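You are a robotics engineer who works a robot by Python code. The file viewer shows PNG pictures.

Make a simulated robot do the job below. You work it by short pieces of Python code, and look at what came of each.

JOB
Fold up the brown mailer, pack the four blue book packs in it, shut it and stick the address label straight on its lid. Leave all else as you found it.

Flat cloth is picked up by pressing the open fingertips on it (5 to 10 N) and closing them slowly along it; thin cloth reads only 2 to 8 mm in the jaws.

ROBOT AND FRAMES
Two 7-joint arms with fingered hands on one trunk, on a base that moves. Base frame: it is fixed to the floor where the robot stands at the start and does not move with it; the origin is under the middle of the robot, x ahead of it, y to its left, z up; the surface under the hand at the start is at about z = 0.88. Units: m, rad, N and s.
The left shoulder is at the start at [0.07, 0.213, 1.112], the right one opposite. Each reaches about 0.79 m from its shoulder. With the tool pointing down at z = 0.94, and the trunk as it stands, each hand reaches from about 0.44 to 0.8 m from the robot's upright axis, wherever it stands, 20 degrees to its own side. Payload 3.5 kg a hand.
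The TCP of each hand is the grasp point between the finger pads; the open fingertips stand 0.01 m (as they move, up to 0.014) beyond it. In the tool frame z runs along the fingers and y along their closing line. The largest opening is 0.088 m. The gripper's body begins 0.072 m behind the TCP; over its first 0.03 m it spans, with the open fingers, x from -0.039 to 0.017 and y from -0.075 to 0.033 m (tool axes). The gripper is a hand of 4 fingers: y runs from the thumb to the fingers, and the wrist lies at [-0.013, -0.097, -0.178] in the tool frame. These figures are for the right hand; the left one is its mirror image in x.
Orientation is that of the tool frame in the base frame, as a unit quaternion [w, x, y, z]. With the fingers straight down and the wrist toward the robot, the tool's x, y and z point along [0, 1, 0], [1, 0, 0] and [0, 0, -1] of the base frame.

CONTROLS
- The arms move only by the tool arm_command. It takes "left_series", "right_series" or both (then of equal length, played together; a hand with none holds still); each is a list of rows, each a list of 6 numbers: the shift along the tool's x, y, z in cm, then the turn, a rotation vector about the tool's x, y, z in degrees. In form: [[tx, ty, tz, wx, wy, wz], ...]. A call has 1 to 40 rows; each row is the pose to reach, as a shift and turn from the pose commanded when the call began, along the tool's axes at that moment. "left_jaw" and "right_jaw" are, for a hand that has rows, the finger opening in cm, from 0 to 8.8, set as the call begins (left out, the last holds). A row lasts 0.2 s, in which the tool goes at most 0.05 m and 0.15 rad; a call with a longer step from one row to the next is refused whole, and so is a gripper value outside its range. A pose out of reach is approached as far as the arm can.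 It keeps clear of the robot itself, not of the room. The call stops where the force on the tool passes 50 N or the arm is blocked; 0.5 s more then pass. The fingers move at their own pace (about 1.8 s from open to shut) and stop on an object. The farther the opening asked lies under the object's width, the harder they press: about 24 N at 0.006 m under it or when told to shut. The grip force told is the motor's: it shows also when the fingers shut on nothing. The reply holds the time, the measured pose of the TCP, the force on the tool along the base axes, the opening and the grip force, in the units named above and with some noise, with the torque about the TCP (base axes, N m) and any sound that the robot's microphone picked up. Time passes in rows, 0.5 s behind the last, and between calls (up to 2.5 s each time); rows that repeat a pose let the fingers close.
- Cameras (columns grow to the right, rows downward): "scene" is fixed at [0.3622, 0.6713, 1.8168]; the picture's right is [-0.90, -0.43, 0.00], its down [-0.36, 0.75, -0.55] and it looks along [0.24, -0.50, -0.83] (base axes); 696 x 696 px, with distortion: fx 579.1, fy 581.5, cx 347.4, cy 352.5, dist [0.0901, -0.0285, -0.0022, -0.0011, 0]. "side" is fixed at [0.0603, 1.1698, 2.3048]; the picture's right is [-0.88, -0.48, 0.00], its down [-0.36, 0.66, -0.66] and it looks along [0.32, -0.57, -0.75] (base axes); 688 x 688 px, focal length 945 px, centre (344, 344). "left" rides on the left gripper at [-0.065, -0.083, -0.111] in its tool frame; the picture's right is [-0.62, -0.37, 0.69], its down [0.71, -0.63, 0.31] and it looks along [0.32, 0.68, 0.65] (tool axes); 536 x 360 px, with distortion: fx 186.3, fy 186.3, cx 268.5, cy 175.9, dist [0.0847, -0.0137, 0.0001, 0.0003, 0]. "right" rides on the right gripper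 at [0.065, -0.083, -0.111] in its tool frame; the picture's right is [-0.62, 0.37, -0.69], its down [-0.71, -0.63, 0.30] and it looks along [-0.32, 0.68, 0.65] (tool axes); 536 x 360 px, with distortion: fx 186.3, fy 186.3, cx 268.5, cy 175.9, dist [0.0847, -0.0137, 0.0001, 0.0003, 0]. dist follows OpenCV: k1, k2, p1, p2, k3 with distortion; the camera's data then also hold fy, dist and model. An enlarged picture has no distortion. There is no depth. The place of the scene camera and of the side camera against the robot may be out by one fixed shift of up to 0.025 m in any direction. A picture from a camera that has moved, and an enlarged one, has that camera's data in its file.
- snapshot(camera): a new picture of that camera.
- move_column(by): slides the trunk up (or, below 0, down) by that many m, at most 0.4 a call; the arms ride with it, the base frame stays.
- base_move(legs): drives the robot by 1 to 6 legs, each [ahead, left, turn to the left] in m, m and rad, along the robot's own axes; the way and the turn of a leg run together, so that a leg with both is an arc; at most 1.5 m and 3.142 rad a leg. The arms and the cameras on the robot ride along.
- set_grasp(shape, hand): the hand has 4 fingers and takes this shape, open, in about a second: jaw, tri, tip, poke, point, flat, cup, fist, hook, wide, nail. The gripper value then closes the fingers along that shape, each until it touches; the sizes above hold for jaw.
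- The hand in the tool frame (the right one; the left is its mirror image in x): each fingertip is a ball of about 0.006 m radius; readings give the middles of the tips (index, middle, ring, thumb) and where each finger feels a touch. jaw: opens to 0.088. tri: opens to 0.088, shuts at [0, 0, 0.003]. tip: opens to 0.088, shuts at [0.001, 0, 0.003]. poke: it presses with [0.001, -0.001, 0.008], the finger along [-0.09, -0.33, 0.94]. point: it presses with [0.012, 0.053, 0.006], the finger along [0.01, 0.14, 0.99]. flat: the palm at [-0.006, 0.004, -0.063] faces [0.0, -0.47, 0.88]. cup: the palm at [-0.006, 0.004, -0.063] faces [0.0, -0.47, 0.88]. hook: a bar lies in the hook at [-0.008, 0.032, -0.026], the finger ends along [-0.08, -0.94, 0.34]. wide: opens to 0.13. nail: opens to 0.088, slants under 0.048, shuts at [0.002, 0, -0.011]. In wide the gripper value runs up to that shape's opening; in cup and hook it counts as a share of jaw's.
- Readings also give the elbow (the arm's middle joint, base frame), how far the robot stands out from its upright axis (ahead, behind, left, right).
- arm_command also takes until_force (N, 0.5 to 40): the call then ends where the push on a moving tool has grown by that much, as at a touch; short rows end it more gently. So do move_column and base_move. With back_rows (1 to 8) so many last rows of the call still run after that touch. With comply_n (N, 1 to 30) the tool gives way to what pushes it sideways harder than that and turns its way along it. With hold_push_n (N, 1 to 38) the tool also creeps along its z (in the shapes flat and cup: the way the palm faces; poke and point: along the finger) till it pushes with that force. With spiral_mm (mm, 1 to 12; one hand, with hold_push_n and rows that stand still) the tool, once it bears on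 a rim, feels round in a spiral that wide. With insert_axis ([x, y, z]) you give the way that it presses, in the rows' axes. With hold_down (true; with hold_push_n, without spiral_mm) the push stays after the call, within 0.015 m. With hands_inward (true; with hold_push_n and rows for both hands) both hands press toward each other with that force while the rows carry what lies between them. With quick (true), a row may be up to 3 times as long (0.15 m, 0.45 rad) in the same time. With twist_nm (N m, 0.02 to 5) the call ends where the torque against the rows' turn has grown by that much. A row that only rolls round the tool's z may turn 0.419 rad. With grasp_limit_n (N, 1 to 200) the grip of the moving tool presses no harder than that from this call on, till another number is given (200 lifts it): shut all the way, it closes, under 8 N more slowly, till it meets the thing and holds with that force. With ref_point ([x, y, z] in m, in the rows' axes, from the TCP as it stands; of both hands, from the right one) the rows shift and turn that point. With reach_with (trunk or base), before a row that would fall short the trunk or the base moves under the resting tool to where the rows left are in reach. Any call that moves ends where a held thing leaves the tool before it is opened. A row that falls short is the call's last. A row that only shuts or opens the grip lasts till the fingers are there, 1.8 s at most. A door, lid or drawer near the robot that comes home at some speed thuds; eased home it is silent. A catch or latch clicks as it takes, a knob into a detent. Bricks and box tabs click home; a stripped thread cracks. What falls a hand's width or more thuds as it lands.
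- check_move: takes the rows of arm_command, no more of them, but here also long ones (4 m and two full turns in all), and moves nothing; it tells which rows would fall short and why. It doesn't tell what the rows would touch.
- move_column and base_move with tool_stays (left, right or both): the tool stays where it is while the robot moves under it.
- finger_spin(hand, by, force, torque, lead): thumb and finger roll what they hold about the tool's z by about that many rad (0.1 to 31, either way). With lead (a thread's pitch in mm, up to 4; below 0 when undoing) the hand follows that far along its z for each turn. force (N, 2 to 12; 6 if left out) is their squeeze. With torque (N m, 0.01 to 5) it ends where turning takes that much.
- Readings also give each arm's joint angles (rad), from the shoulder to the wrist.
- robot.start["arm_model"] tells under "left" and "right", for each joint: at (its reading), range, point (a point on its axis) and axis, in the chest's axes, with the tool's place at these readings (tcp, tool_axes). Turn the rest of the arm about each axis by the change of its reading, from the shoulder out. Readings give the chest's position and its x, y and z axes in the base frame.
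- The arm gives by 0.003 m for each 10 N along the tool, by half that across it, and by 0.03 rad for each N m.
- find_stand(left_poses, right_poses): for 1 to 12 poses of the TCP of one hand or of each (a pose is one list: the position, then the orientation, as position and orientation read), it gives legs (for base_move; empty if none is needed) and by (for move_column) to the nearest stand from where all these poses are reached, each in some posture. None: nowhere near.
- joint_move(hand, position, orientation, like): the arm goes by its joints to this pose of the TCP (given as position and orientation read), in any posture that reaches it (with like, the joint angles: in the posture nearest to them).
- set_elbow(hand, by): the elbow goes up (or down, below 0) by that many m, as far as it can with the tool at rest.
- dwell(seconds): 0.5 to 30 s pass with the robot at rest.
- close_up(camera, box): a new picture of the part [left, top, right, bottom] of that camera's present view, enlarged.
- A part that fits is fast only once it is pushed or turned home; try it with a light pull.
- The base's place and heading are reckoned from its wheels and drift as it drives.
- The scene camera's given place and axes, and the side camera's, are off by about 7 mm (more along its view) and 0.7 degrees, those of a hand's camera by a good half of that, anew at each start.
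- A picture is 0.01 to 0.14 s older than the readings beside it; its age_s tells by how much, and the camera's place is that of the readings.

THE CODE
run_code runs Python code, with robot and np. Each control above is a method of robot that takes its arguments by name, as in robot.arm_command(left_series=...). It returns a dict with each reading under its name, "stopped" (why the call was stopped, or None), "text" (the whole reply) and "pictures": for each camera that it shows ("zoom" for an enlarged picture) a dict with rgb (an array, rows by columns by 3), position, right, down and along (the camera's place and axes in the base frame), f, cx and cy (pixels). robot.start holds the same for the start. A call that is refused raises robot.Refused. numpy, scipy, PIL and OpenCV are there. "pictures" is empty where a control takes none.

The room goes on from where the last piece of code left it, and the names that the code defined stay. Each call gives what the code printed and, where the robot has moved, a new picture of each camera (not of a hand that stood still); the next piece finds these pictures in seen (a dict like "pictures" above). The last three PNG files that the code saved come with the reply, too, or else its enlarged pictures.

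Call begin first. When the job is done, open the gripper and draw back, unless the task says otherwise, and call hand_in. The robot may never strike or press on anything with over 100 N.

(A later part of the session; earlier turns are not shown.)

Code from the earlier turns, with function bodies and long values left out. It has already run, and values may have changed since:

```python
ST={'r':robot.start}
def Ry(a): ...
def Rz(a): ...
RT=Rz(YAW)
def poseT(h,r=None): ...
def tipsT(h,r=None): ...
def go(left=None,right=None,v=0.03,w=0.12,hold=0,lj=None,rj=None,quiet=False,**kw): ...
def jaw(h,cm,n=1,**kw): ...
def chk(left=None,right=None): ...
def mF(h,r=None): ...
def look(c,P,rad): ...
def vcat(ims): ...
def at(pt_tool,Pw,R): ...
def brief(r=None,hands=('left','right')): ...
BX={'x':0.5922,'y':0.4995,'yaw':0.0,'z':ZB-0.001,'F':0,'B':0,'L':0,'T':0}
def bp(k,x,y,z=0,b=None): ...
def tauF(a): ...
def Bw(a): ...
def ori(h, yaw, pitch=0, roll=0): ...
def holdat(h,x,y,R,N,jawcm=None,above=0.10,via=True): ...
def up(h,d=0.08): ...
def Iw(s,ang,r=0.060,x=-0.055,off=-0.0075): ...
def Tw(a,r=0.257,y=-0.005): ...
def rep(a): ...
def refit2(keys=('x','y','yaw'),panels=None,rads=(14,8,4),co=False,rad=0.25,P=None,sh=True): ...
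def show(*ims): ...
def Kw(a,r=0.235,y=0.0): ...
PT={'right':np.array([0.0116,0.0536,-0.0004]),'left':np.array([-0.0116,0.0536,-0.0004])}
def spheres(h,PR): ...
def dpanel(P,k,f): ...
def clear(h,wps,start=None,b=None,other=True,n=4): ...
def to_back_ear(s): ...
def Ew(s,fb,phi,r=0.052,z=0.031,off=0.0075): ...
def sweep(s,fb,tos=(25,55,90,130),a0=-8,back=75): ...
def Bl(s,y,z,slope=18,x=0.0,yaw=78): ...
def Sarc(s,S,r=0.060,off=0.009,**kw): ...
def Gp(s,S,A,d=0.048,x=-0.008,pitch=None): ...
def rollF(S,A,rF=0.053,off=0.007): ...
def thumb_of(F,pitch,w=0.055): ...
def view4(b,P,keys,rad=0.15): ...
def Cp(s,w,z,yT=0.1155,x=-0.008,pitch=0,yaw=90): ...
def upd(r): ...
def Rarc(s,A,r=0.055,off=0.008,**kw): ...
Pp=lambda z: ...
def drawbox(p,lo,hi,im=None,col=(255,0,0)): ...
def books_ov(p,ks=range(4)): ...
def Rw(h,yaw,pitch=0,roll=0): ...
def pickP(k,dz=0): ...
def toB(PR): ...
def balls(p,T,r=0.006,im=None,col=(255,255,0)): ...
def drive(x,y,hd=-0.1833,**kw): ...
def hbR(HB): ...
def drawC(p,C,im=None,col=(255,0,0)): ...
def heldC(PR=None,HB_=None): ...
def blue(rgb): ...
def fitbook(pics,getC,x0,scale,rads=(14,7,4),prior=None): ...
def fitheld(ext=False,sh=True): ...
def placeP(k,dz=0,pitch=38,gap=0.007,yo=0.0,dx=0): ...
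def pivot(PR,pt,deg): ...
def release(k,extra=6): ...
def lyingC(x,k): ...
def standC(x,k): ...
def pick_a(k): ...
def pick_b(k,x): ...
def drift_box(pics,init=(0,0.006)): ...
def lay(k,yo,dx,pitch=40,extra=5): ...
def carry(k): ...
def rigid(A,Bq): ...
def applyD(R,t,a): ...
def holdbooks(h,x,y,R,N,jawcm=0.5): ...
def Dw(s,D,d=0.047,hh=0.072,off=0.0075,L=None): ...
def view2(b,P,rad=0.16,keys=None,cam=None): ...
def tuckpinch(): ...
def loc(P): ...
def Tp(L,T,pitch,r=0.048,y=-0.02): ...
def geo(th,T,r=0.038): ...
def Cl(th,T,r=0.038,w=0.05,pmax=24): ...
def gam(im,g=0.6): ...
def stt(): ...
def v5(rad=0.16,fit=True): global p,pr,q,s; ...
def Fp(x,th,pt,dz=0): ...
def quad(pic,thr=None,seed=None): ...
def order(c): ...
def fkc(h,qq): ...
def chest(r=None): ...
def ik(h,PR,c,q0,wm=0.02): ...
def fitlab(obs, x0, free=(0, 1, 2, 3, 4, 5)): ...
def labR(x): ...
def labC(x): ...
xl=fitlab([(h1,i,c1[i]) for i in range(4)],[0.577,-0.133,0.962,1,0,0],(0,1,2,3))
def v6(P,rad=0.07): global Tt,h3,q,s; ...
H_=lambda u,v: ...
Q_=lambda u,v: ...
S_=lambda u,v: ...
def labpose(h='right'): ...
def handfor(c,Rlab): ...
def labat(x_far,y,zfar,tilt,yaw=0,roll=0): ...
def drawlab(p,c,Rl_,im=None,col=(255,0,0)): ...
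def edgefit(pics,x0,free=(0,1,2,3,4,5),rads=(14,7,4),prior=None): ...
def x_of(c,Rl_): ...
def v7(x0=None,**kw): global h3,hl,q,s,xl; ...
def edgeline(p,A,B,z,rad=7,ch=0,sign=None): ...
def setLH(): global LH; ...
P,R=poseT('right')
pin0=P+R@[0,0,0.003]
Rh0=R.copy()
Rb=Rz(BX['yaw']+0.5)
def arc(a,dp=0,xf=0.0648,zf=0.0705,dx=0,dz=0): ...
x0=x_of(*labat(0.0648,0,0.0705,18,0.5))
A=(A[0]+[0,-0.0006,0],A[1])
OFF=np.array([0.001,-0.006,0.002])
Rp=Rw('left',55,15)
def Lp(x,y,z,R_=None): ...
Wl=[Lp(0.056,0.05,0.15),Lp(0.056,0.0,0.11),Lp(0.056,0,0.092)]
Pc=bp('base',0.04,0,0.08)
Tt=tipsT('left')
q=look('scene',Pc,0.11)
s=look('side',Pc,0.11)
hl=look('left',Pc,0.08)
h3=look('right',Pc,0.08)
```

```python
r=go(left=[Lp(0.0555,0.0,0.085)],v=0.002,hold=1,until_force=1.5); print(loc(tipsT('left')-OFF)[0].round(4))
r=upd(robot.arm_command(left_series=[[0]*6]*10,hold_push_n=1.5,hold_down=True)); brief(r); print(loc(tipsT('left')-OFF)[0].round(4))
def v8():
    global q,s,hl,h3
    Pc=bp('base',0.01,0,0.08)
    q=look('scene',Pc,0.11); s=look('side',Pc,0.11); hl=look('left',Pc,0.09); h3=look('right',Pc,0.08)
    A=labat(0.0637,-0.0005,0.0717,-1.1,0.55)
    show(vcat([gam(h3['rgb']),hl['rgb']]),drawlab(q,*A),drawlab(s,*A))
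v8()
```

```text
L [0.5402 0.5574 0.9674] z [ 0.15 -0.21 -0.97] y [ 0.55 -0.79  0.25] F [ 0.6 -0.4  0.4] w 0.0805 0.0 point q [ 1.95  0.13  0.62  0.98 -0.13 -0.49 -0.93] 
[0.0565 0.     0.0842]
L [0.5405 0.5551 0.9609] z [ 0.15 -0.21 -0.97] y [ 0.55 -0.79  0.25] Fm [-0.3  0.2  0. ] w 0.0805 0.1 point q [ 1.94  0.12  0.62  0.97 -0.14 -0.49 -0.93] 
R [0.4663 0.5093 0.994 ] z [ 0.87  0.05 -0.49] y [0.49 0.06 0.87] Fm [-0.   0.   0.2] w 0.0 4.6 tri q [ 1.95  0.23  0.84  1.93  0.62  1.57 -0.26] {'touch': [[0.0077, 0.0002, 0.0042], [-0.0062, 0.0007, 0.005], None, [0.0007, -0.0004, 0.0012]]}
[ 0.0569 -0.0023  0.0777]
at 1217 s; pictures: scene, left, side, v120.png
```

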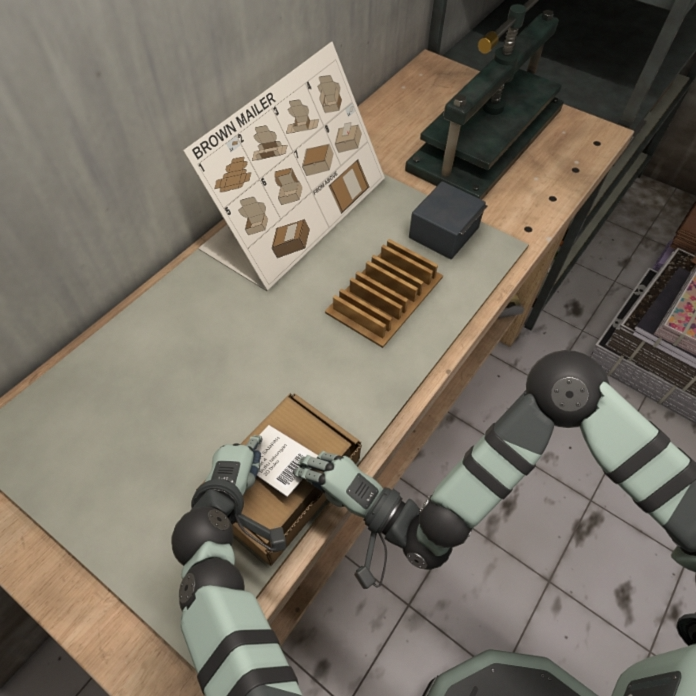

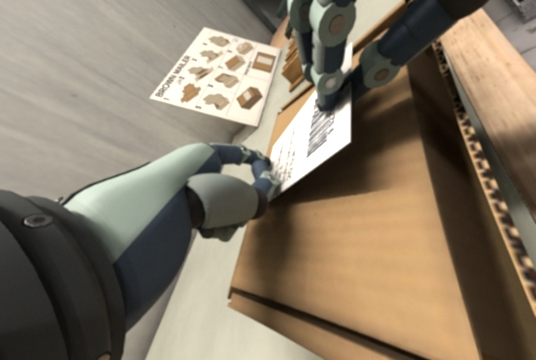

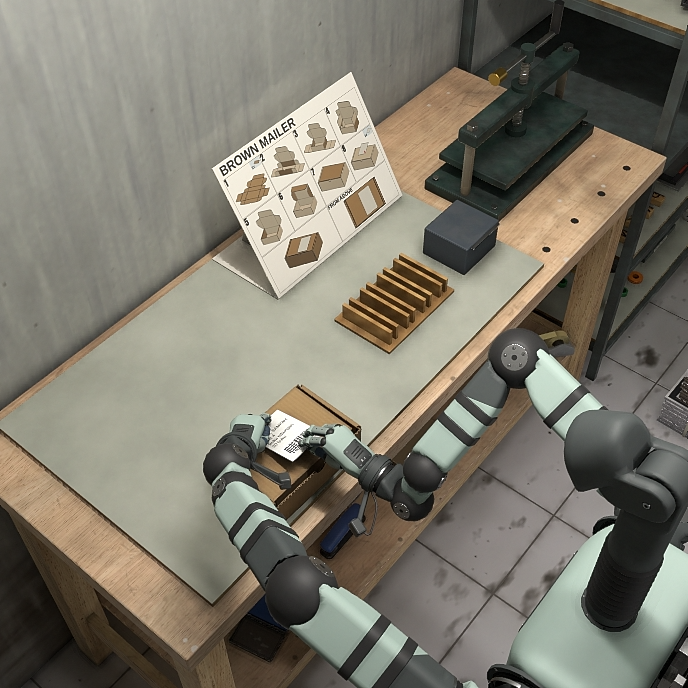

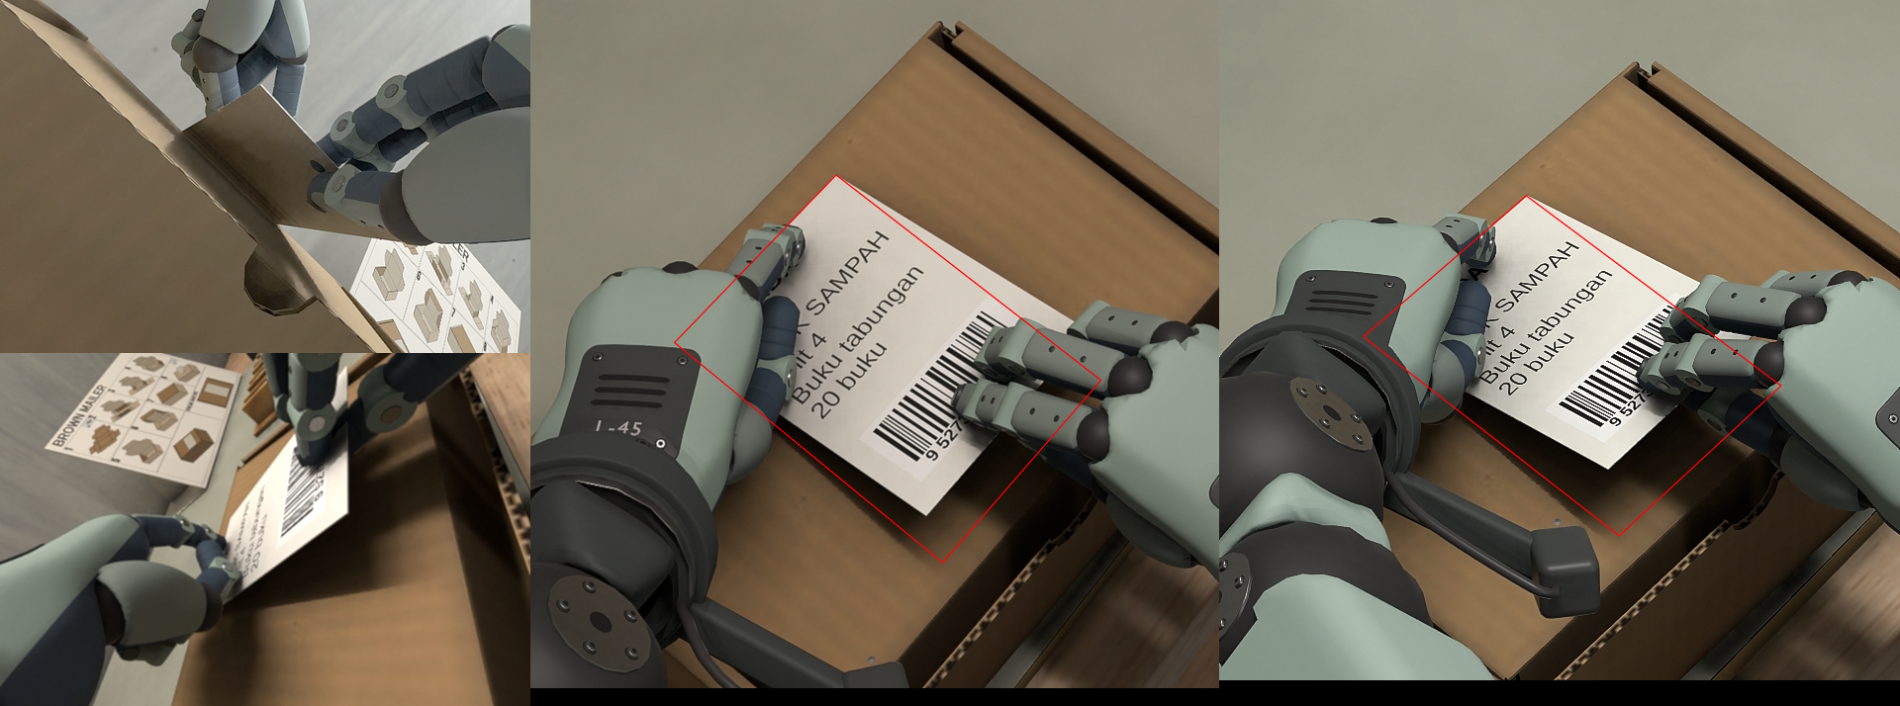

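```python
r=upd(robot.arm_command(left_series=[[0]*6]*12,hold_push_n=2.0,hold_down=True)); brief(r); print(loc(tipsT('left')-OFF)[0].round(4))
r=upd(robot.dwell(seconds=1.5)); brief(r); print(loc(tipsT('left')-OFF)[0].round(4))
v8()
```

```text
L [0.5405 0.5545 0.9594] z [ 0.15 -0.21 -0.97] y [ 0.55 -0.79  0.26] Fm [0.2 0.  1.6] w 0.0001 0.1 point q [ 1.93  0.11  0.62  0.96 -0.14 -0.49 -0.93] {'touch': [[-0.0133, 0.0519, 0.0042], None, None, [-0.0147, 0.0052, -0.0161]]}
R [0.4663 0.5093 0.9939] z [ 0.87  0.05 -0.49] y [0.49 0.06 0.87] Fm [-0.   0.2 -0.1] w 0.0 5.5 tri q [ 1.95  0.23  0.84  1.93  0.62  1.57 -0.26] {'touch': [[0.0085, -0.0007, 0.0042], [-0.007, 0.0003, 0.0054], None, [-0.0002, -0.0019, 0.0029]]}
[ 0.0576 -0.0042  0.0777]
L [0.5406 0.5546 0.9593] z [ 0.15 -0.21 -0.97] y [ 0.55 -0.79  0.26] Fm [0.4 0.1 2.2] w 0.0001 0.2 point q [ 1.92  0.12  0.62  0.96 -0.14 -0.49 -0.93] {'touch': [[-0.0119, 0.0508, 0.004], None, None, [-0.0147, 0.0043, -0.0166]]}
R [0.4662 0.5093 0.994 ] z [ 0.87  0.05 -0.49] y [0.49 0.06 0.87] Fm [-0.1 -0.2 -0.4] w 0.0 5.4 tri q [ 1.95  0.23  0.84  1.93  0.62  1.57 -0.26] {'touch': [[0.0077, 0.0, 0.0047], [-0.0073, 0.0001, 0.0049], None, [0.0002, -0.001, 0.0024]]}
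[ 0.0581 -0.0025  0.0764]
at 1221 s; pictures: scene, left, side, v121.png
```

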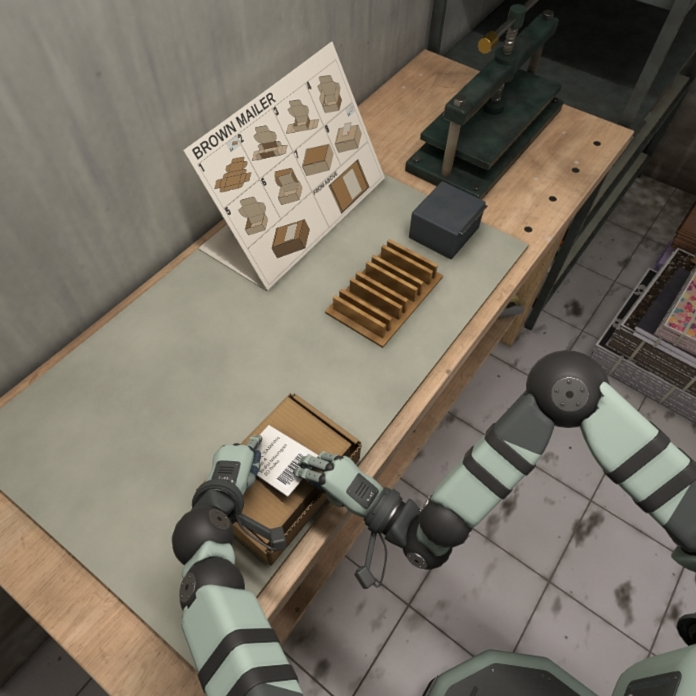

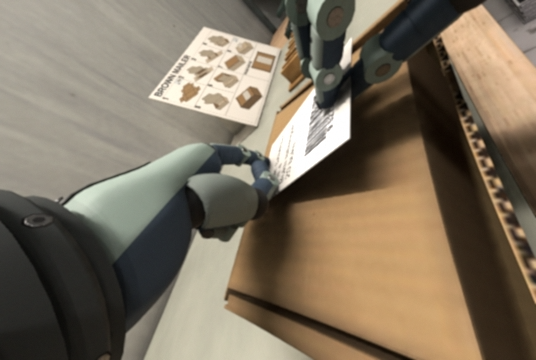

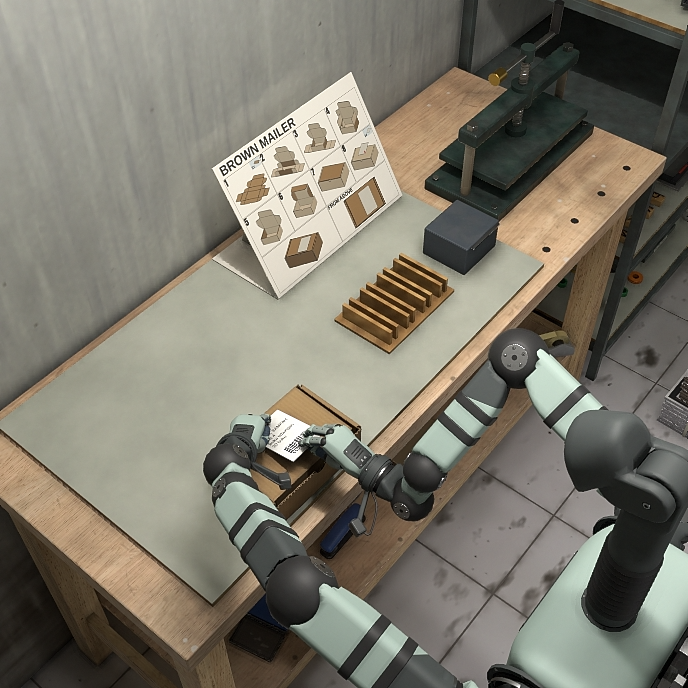

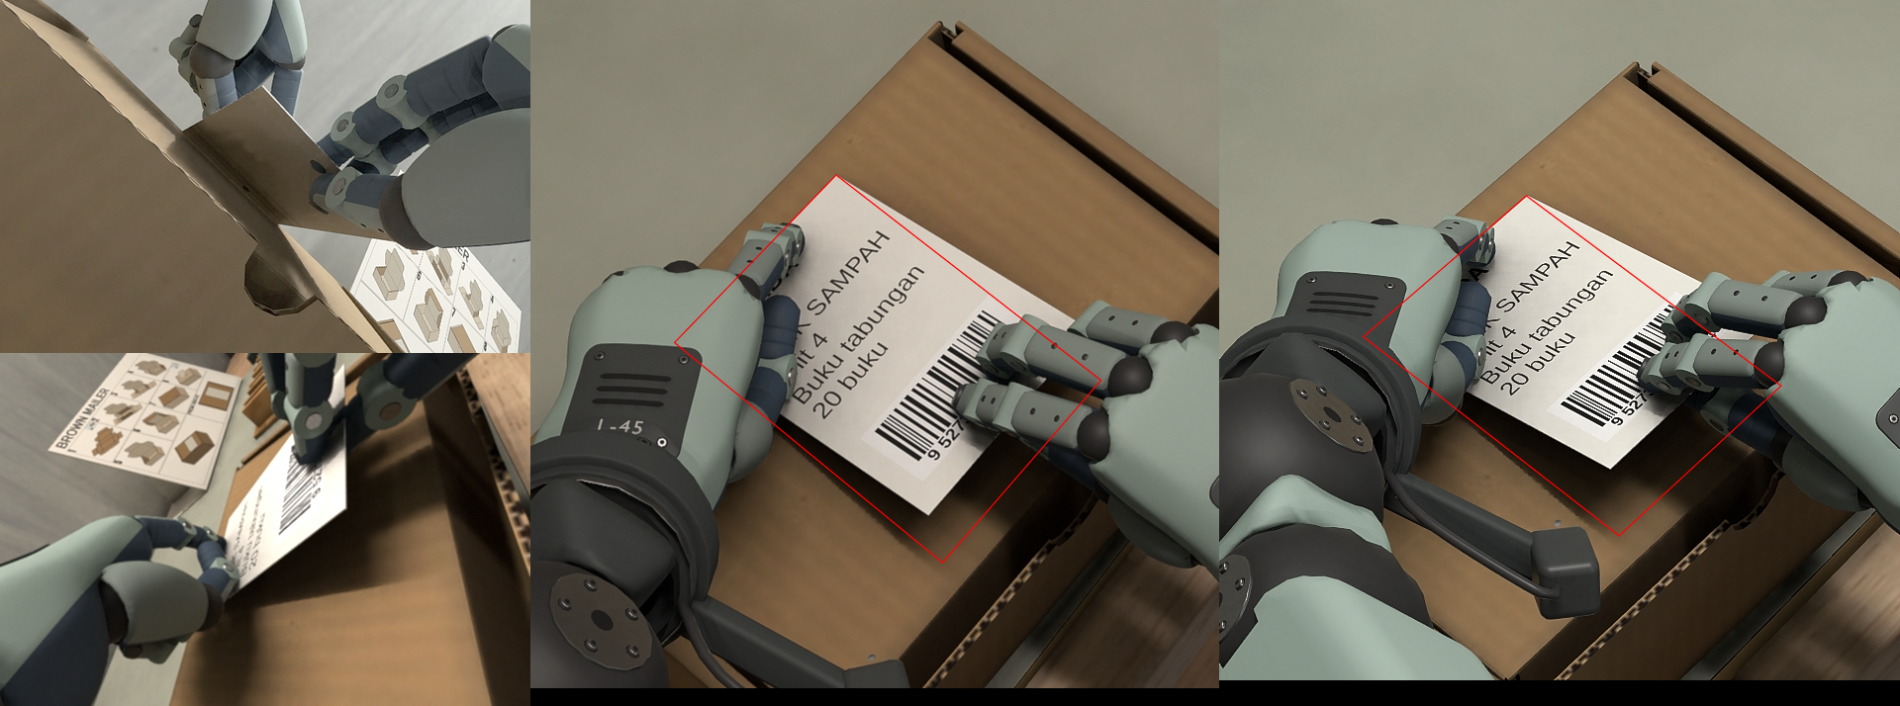

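```python
r=jaw('right',1.0,n=4); brief(r,('left',)); print(loc(tipsT('right')-OFF).round(4))
v8()
```

```text
R [0.4675 0.5093 0.9944] z [ 0.87  0.05 -0.49] y [0.49 0.06 0.87] Fm [-0.1 -0.  -0.2] w 0.0098 0.2 tri q [ 1.95  0.23  0.84  1.93  0.62  1.57 -0.26] 
L [0.5408 0.5551 0.9587] z [ 0.15 -0.21 -0.97] y [ 0.55 -0.79  0.26] Fm [0.3 0.3 1.6] w 0.0001 0.1 point q [ 1.92  0.11  0.62  0.96 -0.14 -0.49 -0.93] {'touch': [[-0.0118, 0.0518, 0.0039], None, None, None]}
[[-0.0282  0.0071  0.1065]
 [-0.0259 -0.0077  0.1064]
 [-0.077  -0.0267  0.1166]
 [-0.0379 -0.0034  0.0859]]
at 1224 s; pictures: scene, right, side, v122.png
```

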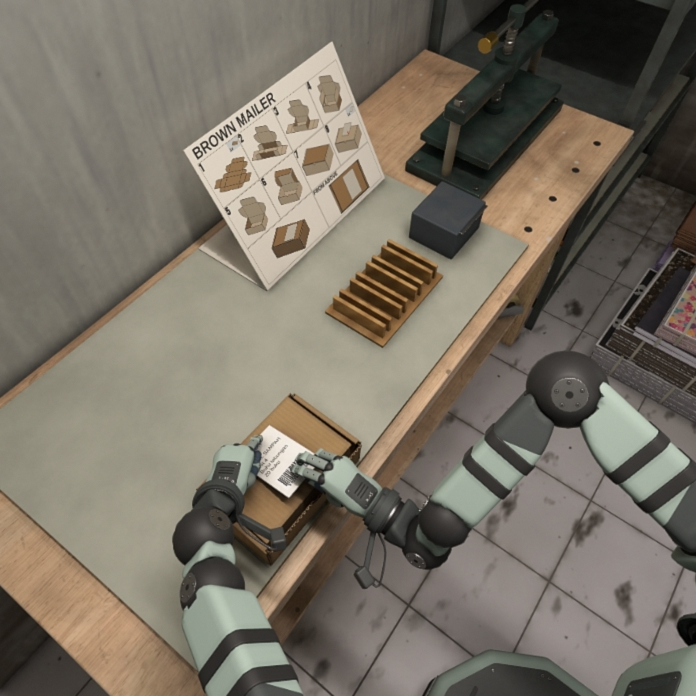

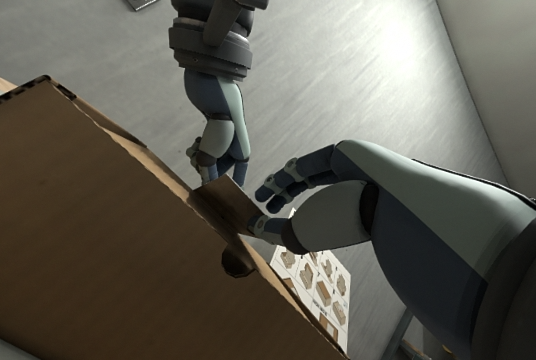

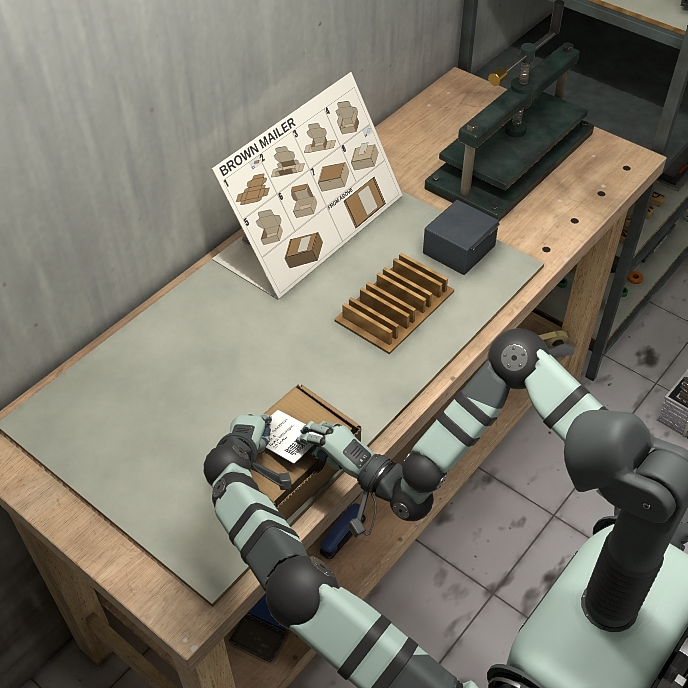

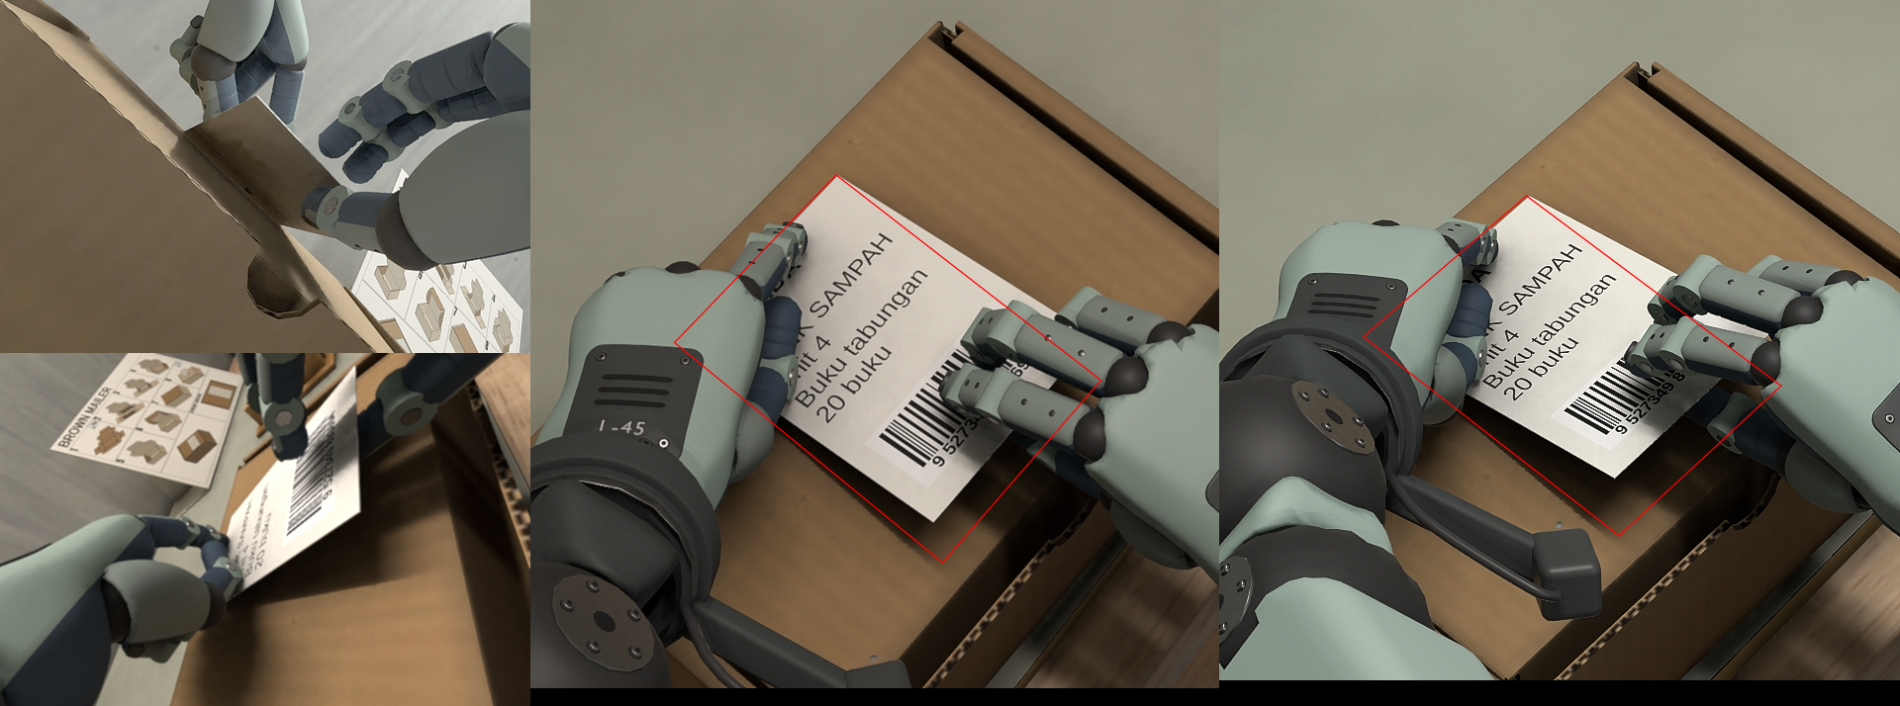

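```python
def fitrest(x0,rads=(8,4,2.5)):
    # far edge on the lid
    return edgefit([q,s],x0,rads=rads,prior=lambda z:(loc(labC(z))[:2,2]-0.0717)*5000)
xl=fitrest(x_of(*labat(0.0637,-0.0005,0.0717,12.5,1.0)))
A=(xl[:3],labR(xl)); show(drawlab(q,*A),drawlab(s,*A))
```

```text
label [ 0.5087  0.5145  0.9792 -0.2364 13.3803  0.4327] n [60, 53] mad 0.11 yaw-box 0.98
[[ 0.0623  0.0371  0.0723]
 [ 0.0635 -0.0391  0.0717]
 [-0.0477 -0.041   0.0981]
 [-0.0489  0.0352  0.0987]]
at 1224 s; pictures: v123.png
```

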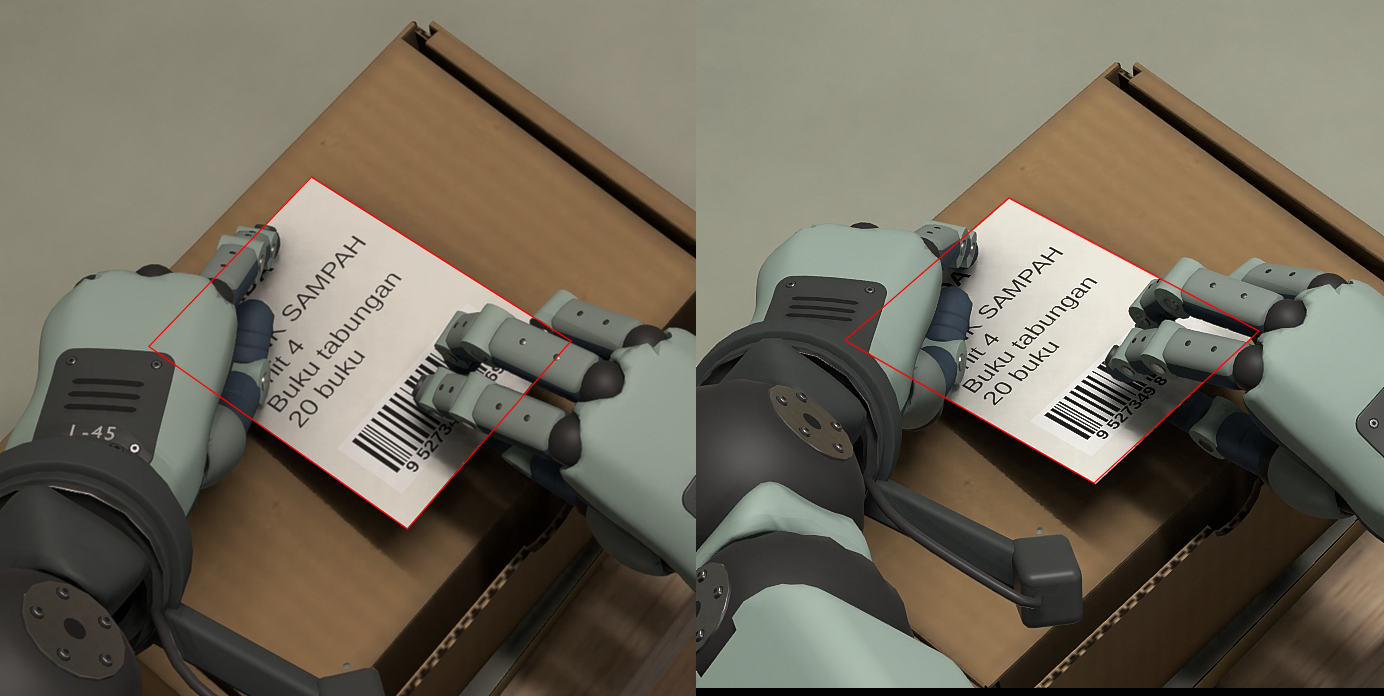

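```python
P,R=poseT('right'); th_t=np.array(ST['r']['right_fingertips'][3]); Rq=Rb@Ry(9)@Rb.T@R
ty=loc(tipsT('right')-OFF)[3][1]
def Th(x,z): return at(th_t,bp('base',x,ty+0.0004,z)+OFF,Rq)
r=go(right=[Th(-0.041,0.0795)],v=0.0015,w=0.02,hold=2,until_force=2); brief(r,('left',)); print(loc(tipsT('right')-OFF)[3].round(4))
if not r['stopped']:
    r=go(right=[Th(-0.05,0.078),Th(-0.061,0.078)],v=0.0012,w=0.02,hold=4,until_force=2); brief(r,('left',)); print(loc(tipsT('right')-OFF)[3].round(4))
v8()
```

```text
R [0.4646 0.5088 0.9853] z [ 0.78  0.05 -0.62] y [0.62 0.05 0.79] Fm [-0.  -0.7 -0.3] w 0.0098 0.1 tri q [ 1.9   0.33  0.99  1.95  0.68  1.42 -0.36] 
L [0.5422 0.5538 0.9562] z [ 0.15 -0.21 -0.97] y [ 0.55 -0.79  0.26] Fm [-0.1  0.2  2.4] w 0.0001 0.0 point q [ 1.92  0.11  0.62  0.95 -0.14 -0.49 -0.93] {'touch': [[-0.0118, 0.051, 0.0029], None, None, None]}
[-0.0427 -0.004   0.0774]
R [0.4462 0.512  0.9872] z [ 0.78  0.05 -0.62] y [0.62 0.06 0.78] Fm [ 0.1 -0.   0. ] w 0.0097 0.2 tri q [ 1.81  0.4   1.14  2.02  0.74  1.48 -0.45] 
L [0.5418 0.5547 0.9569] z [ 0.15 -0.21 -0.97] y [ 0.55 -0.79  0.26] Fm [-0.1  0.2  1. ] w 0.0805 0.1 point q [ 1.92  0.11  0.62  0.95 -0.14 -0.49 -0.93] {'touch': [[-0.0111, 0.0508, 0.0051], None, None, None]}
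[-0.0613 -0.0012  0.0793]
at 1231 s; pictures: scene, right, left, side, v124.png
```

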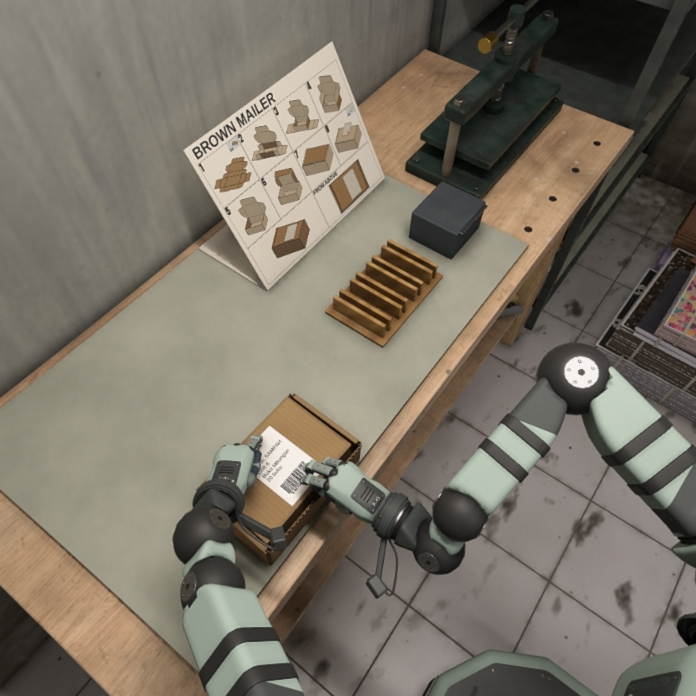

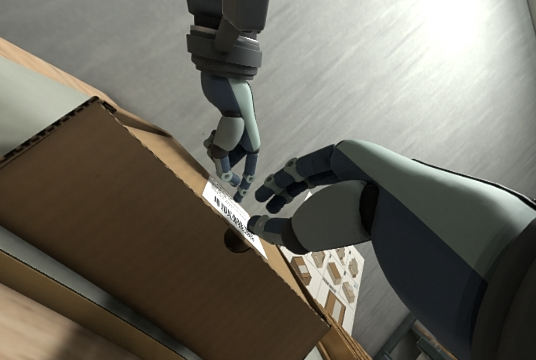

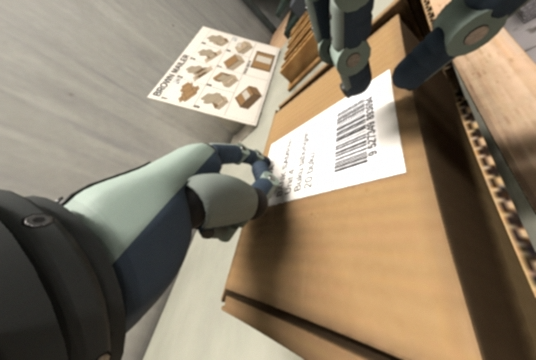

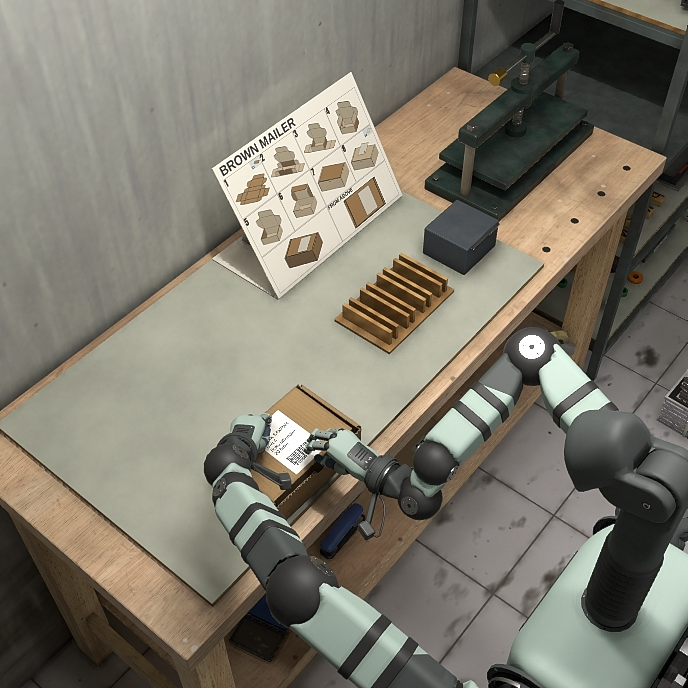

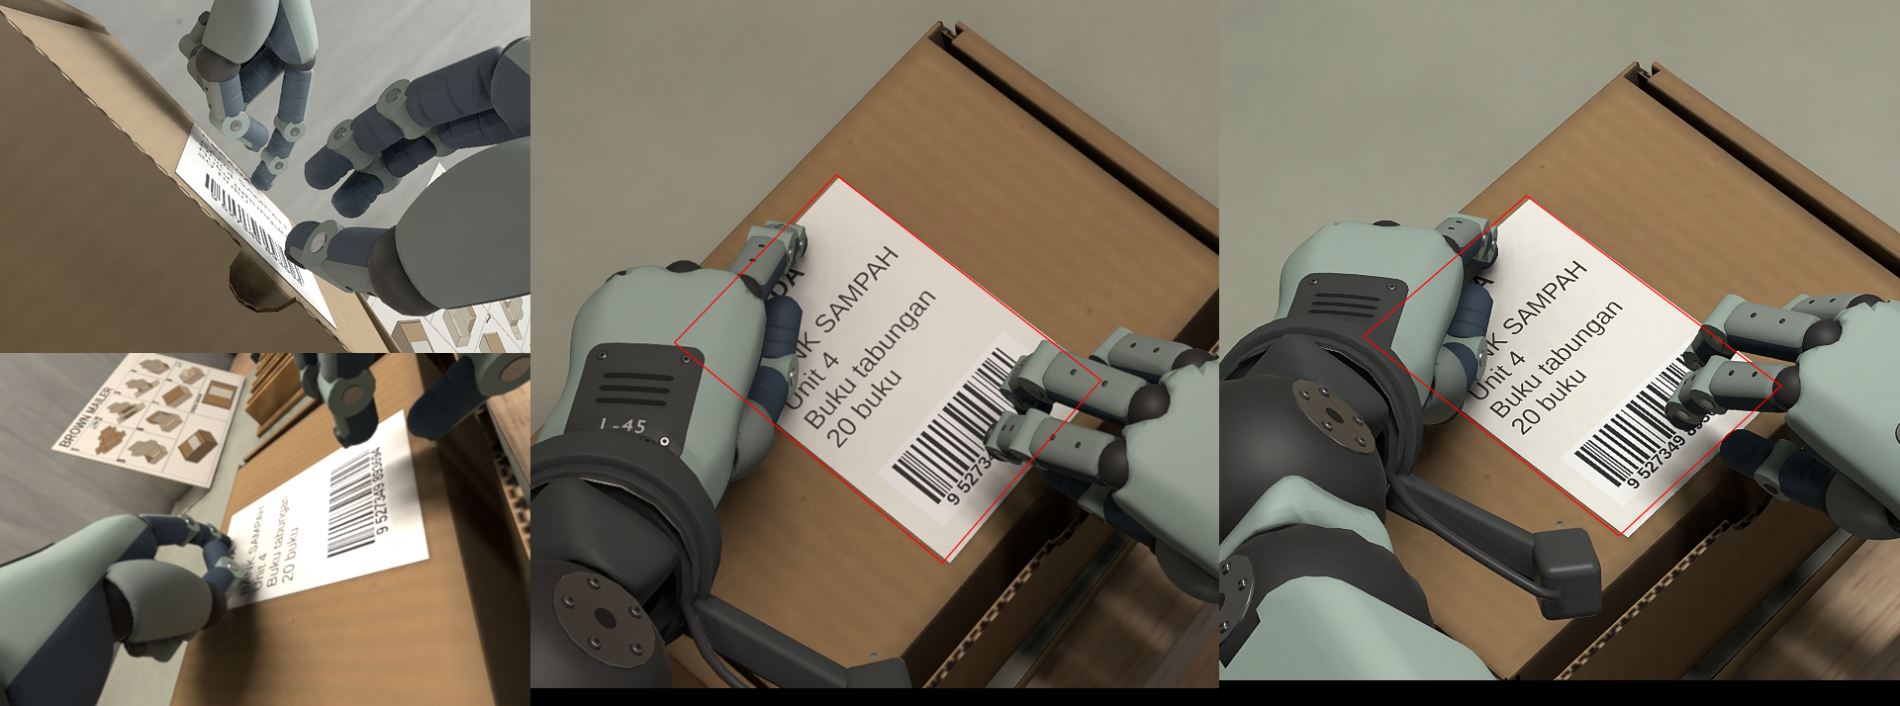

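```python
P,R=poseT('right')
r=go(right=[(P+[-0.008,0,0.02],R),(P+[0.0,-0.06,0.07],Rw('right',0,35)),(np.array([0.45,0.33,1.08]),Rw('right',0,20))],v=0.012,w=0.08,hold=1)
brief(r,('left',))
r=upd(robot.arm_command(left_series=[[0]*6]*10,hold_push_n=7.0)); brief(r,('left',)); print(loc(tipsT('left')-OFF)[0].round(4))
r=upd(robot.dwell(seconds=1.0)); brief(r,('left',))
P,R=poseT('left')
r=go(left=[(P+[0,0,0.03],R)],v=0.005); r=go(left=[(P+[-0.03,0.17,0.10],R)],v=0.02,hold=2)
Pc=bp('base',0.0,0,0.07)
q=look('scene',Pc,0.125); s=look('side',Pc,0.125)
xl=edgefit([q,s],x_of(*labat(0.0632,-0.001,0.0717,-1.1,1.0)),rads=(8,4,2.5)); A=(xl[:3],labR(xl)); show(q['rgb'],s['rgb'])
```

```text
R [0.4468 0.4185 1.0651] z [ 0.52 -0.   -0.86] y [0.86 0.   0.52] F [ 0.2  1.2 -0.8] w 0.0097 0.0 tri q [ 0.81  0.32  2.58  2.09 -0.51  1.62 -3.  ] 
  > right hand out of reach, approached as far as the arm can: row 13 (row 13: joint 3, 7 at its end (1 is at the shoulder); short by 0.011 m and 0.017 rad)
L [0.543  0.5532 0.9558] z [ 0.15 -0.21 -0.97] y [ 0.55 -0.79  0.26] F [ 1.  -1.3  1.1] w 0.0805 0.0 point q [ 1.91  0.11  0.62  0.94 -0.14 -0.48 -0.94] {'touch': [[-0.0117, 0.0519, 0.0039], None, None, None]}
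  > right hand out of reach, approached as far as the arm can: row 13 (row 13: joint 3, 7 at its end (1 is at the shoulder); short by 0.011 m and 0.017 rad)
L [0.5425 0.5527 0.9546] z [ 0.16 -0.22 -0.96] y [ 0.55 -0.79  0.27] Fm [-0.6  0.9  5.6] w 0.0 0.1 point q [ 1.9   0.11  0.62  0.93 -0.15 -0.48 -0.94] {'touch': [[-0.0113, 0.0522, 0.0028], None, None, None]}
[ 0.059  -0.0051  0.0727]
L [0.5428 0.5525 0.9544] z [ 0.16 -0.22 -0.96] y [ 0.55 -0.79  0.27] Fm [-0.8  0.7  6. ] w 0.0805 0.0 point q [ 1.9   0.11  0.62  0.93 -0.15 -0.48 -0.94] {'touch': [[-0.0125, 0.0518, 0.0026], None, None, None]}
L [0.544  0.5513 0.9799] z [ 0.15 -0.21 -0.97] y [ 0.55 -0.8   0.25] F [-0.4  0.4  0. ] w 0.0805 0.0 point q [ 1.96  0.1   0.62  0.94 -0.13 -0.52 -0.91] 
L [0.5107 0.7247 1.0547] z [ 0.16 -0.22 -0.96] y [ 0.55 -0.79  0.27] Fm [-0.1  0.   0. ] w 0.0805 0.1 point q [ 2.22  0.48  0.48  1.16 -0.24 -0.72 -1.  ] 
label [ 0.5064  0.5144  0.9638 -0.0689 -1.4089  0.4836] n [120, 120] mad 0.17 yaw-box 1.15
[[ 0.0614  0.0372  0.0715]
 [ 0.063  -0.039   0.0709]
 [-0.0513 -0.0413  0.0681]
 [-0.0528  0.0349  0.0687]]
at 1242 s; pictures: scene, right, left, side, v125.png
```

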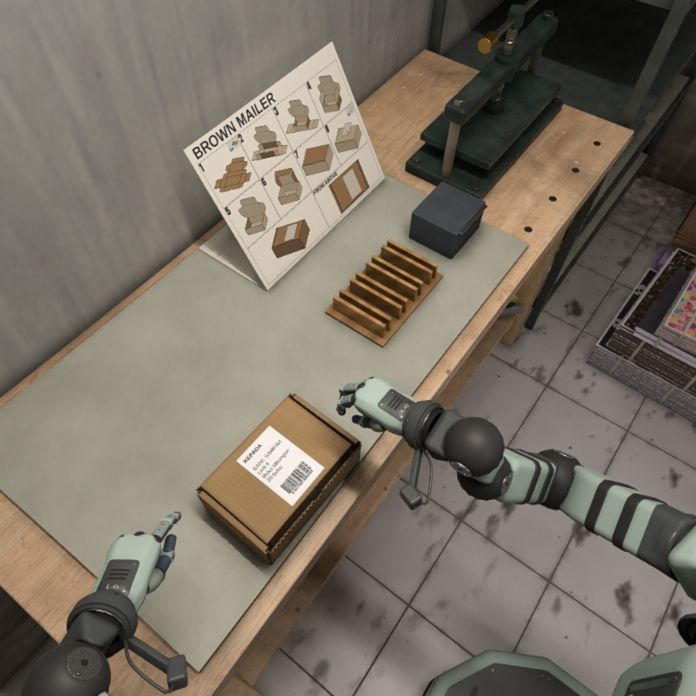

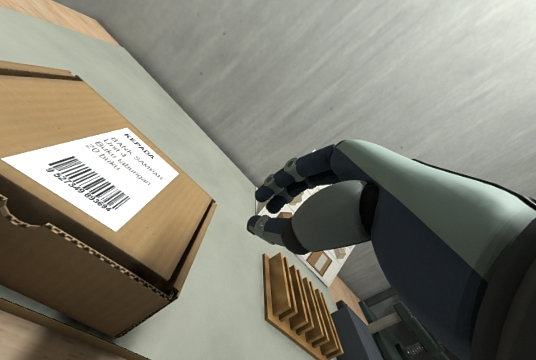

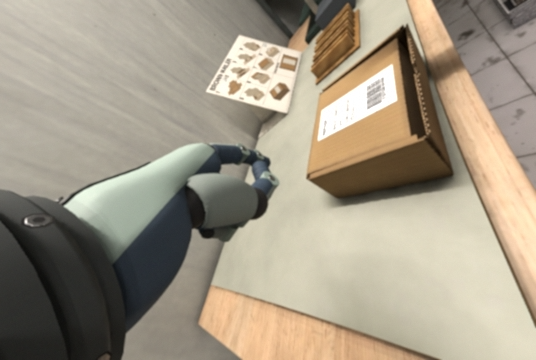

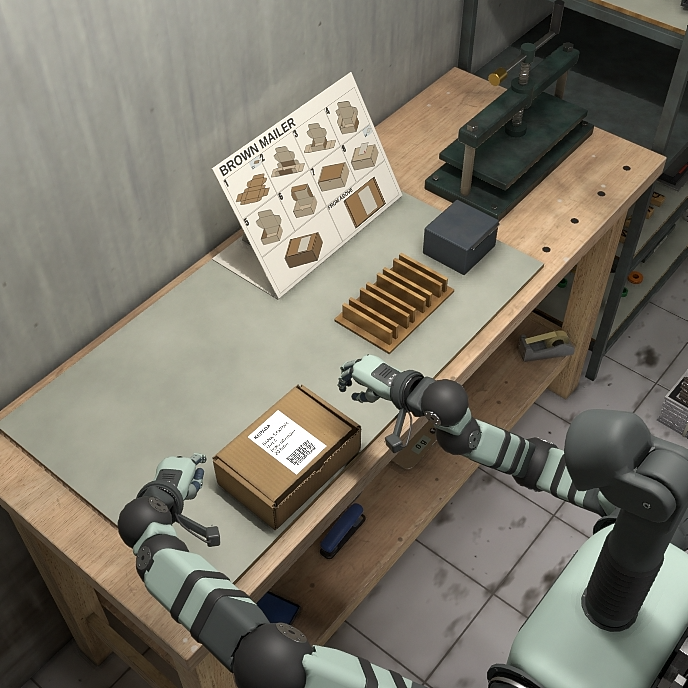

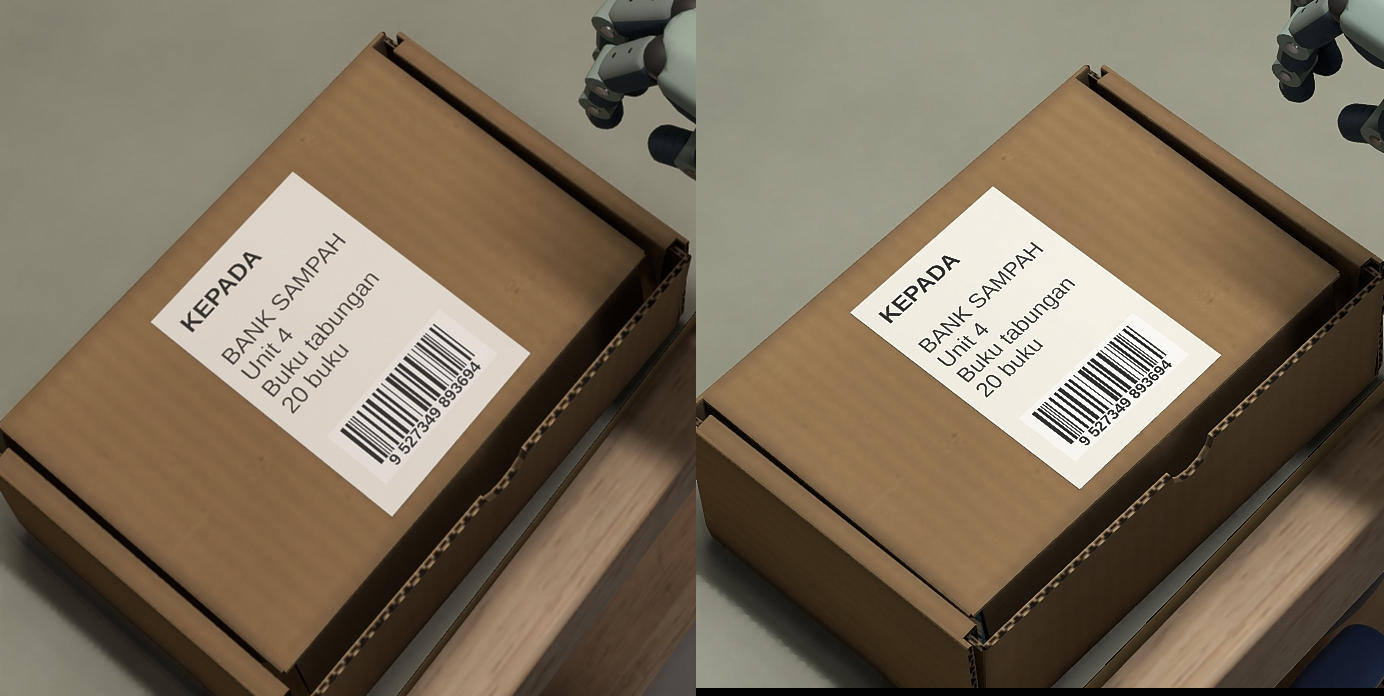

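```python
print('R elbow',(RT.T@np.array(ST['r']['right_elbow'])).round(3))
Rp=Rw('left',50,8)
def dab(x,y,N=8):
    zs=0.0715+(x-0.062)*0.025+0.002
    r=go(left=[Lp(x,y,zs+0.014)],v=0.012,w=0.08,quiet=True)
    r=go(left=[Lp(x,y,zs+0.001)],v=0.003,quiet=True,until_force=2)
    r=upd(robot.arm_command(left_series=[[0]*6]*12,hold_push_n=N))
    r=upd(robot.dwell(seconds=0.8)); print((x,y),loc(tipsT('left')-OFF)[0].round(4),mF('left').round(1),r.get('left_touch'))
    P,R=poseT('left'); go(left=[(P+[0,0,0.016],R)],v=0.006,quiet=True)
r=go(left=[Lp(0.005,0.03,0.14)],v=0.02,w=0.08)
for xy in ((0.005,-0.002),(-0.040,-0.003)): dab(*xy)
v8()
```

```text
R elbow [0.162 0.259 0.941]
L [0.4819 0.5869 1.0268] z [ 0.08 -0.1  -0.99] y [ 0.63 -0.76  0.13] F [ 0.  -0.2  0.4] w 0.0805 0.0 point q [ 2.28  0.19  0.55  1.34 -0.01 -0.46 -0.8 ] 
(0.005, -0.002) [ 0.0067 -0.0042  0.0706] [-2.   1.8  8.5] [[-0.0117, 0.0532, 0.0036], None, None, None]
(-0.04, -0.003) [-0.0382 -0.0051  0.0689] [-2.3  2.   7.6] [[-0.0126, 0.0533, 0.0028], None, None, None]
at 1259 s; pictures: scene, left, side, v126.png
```

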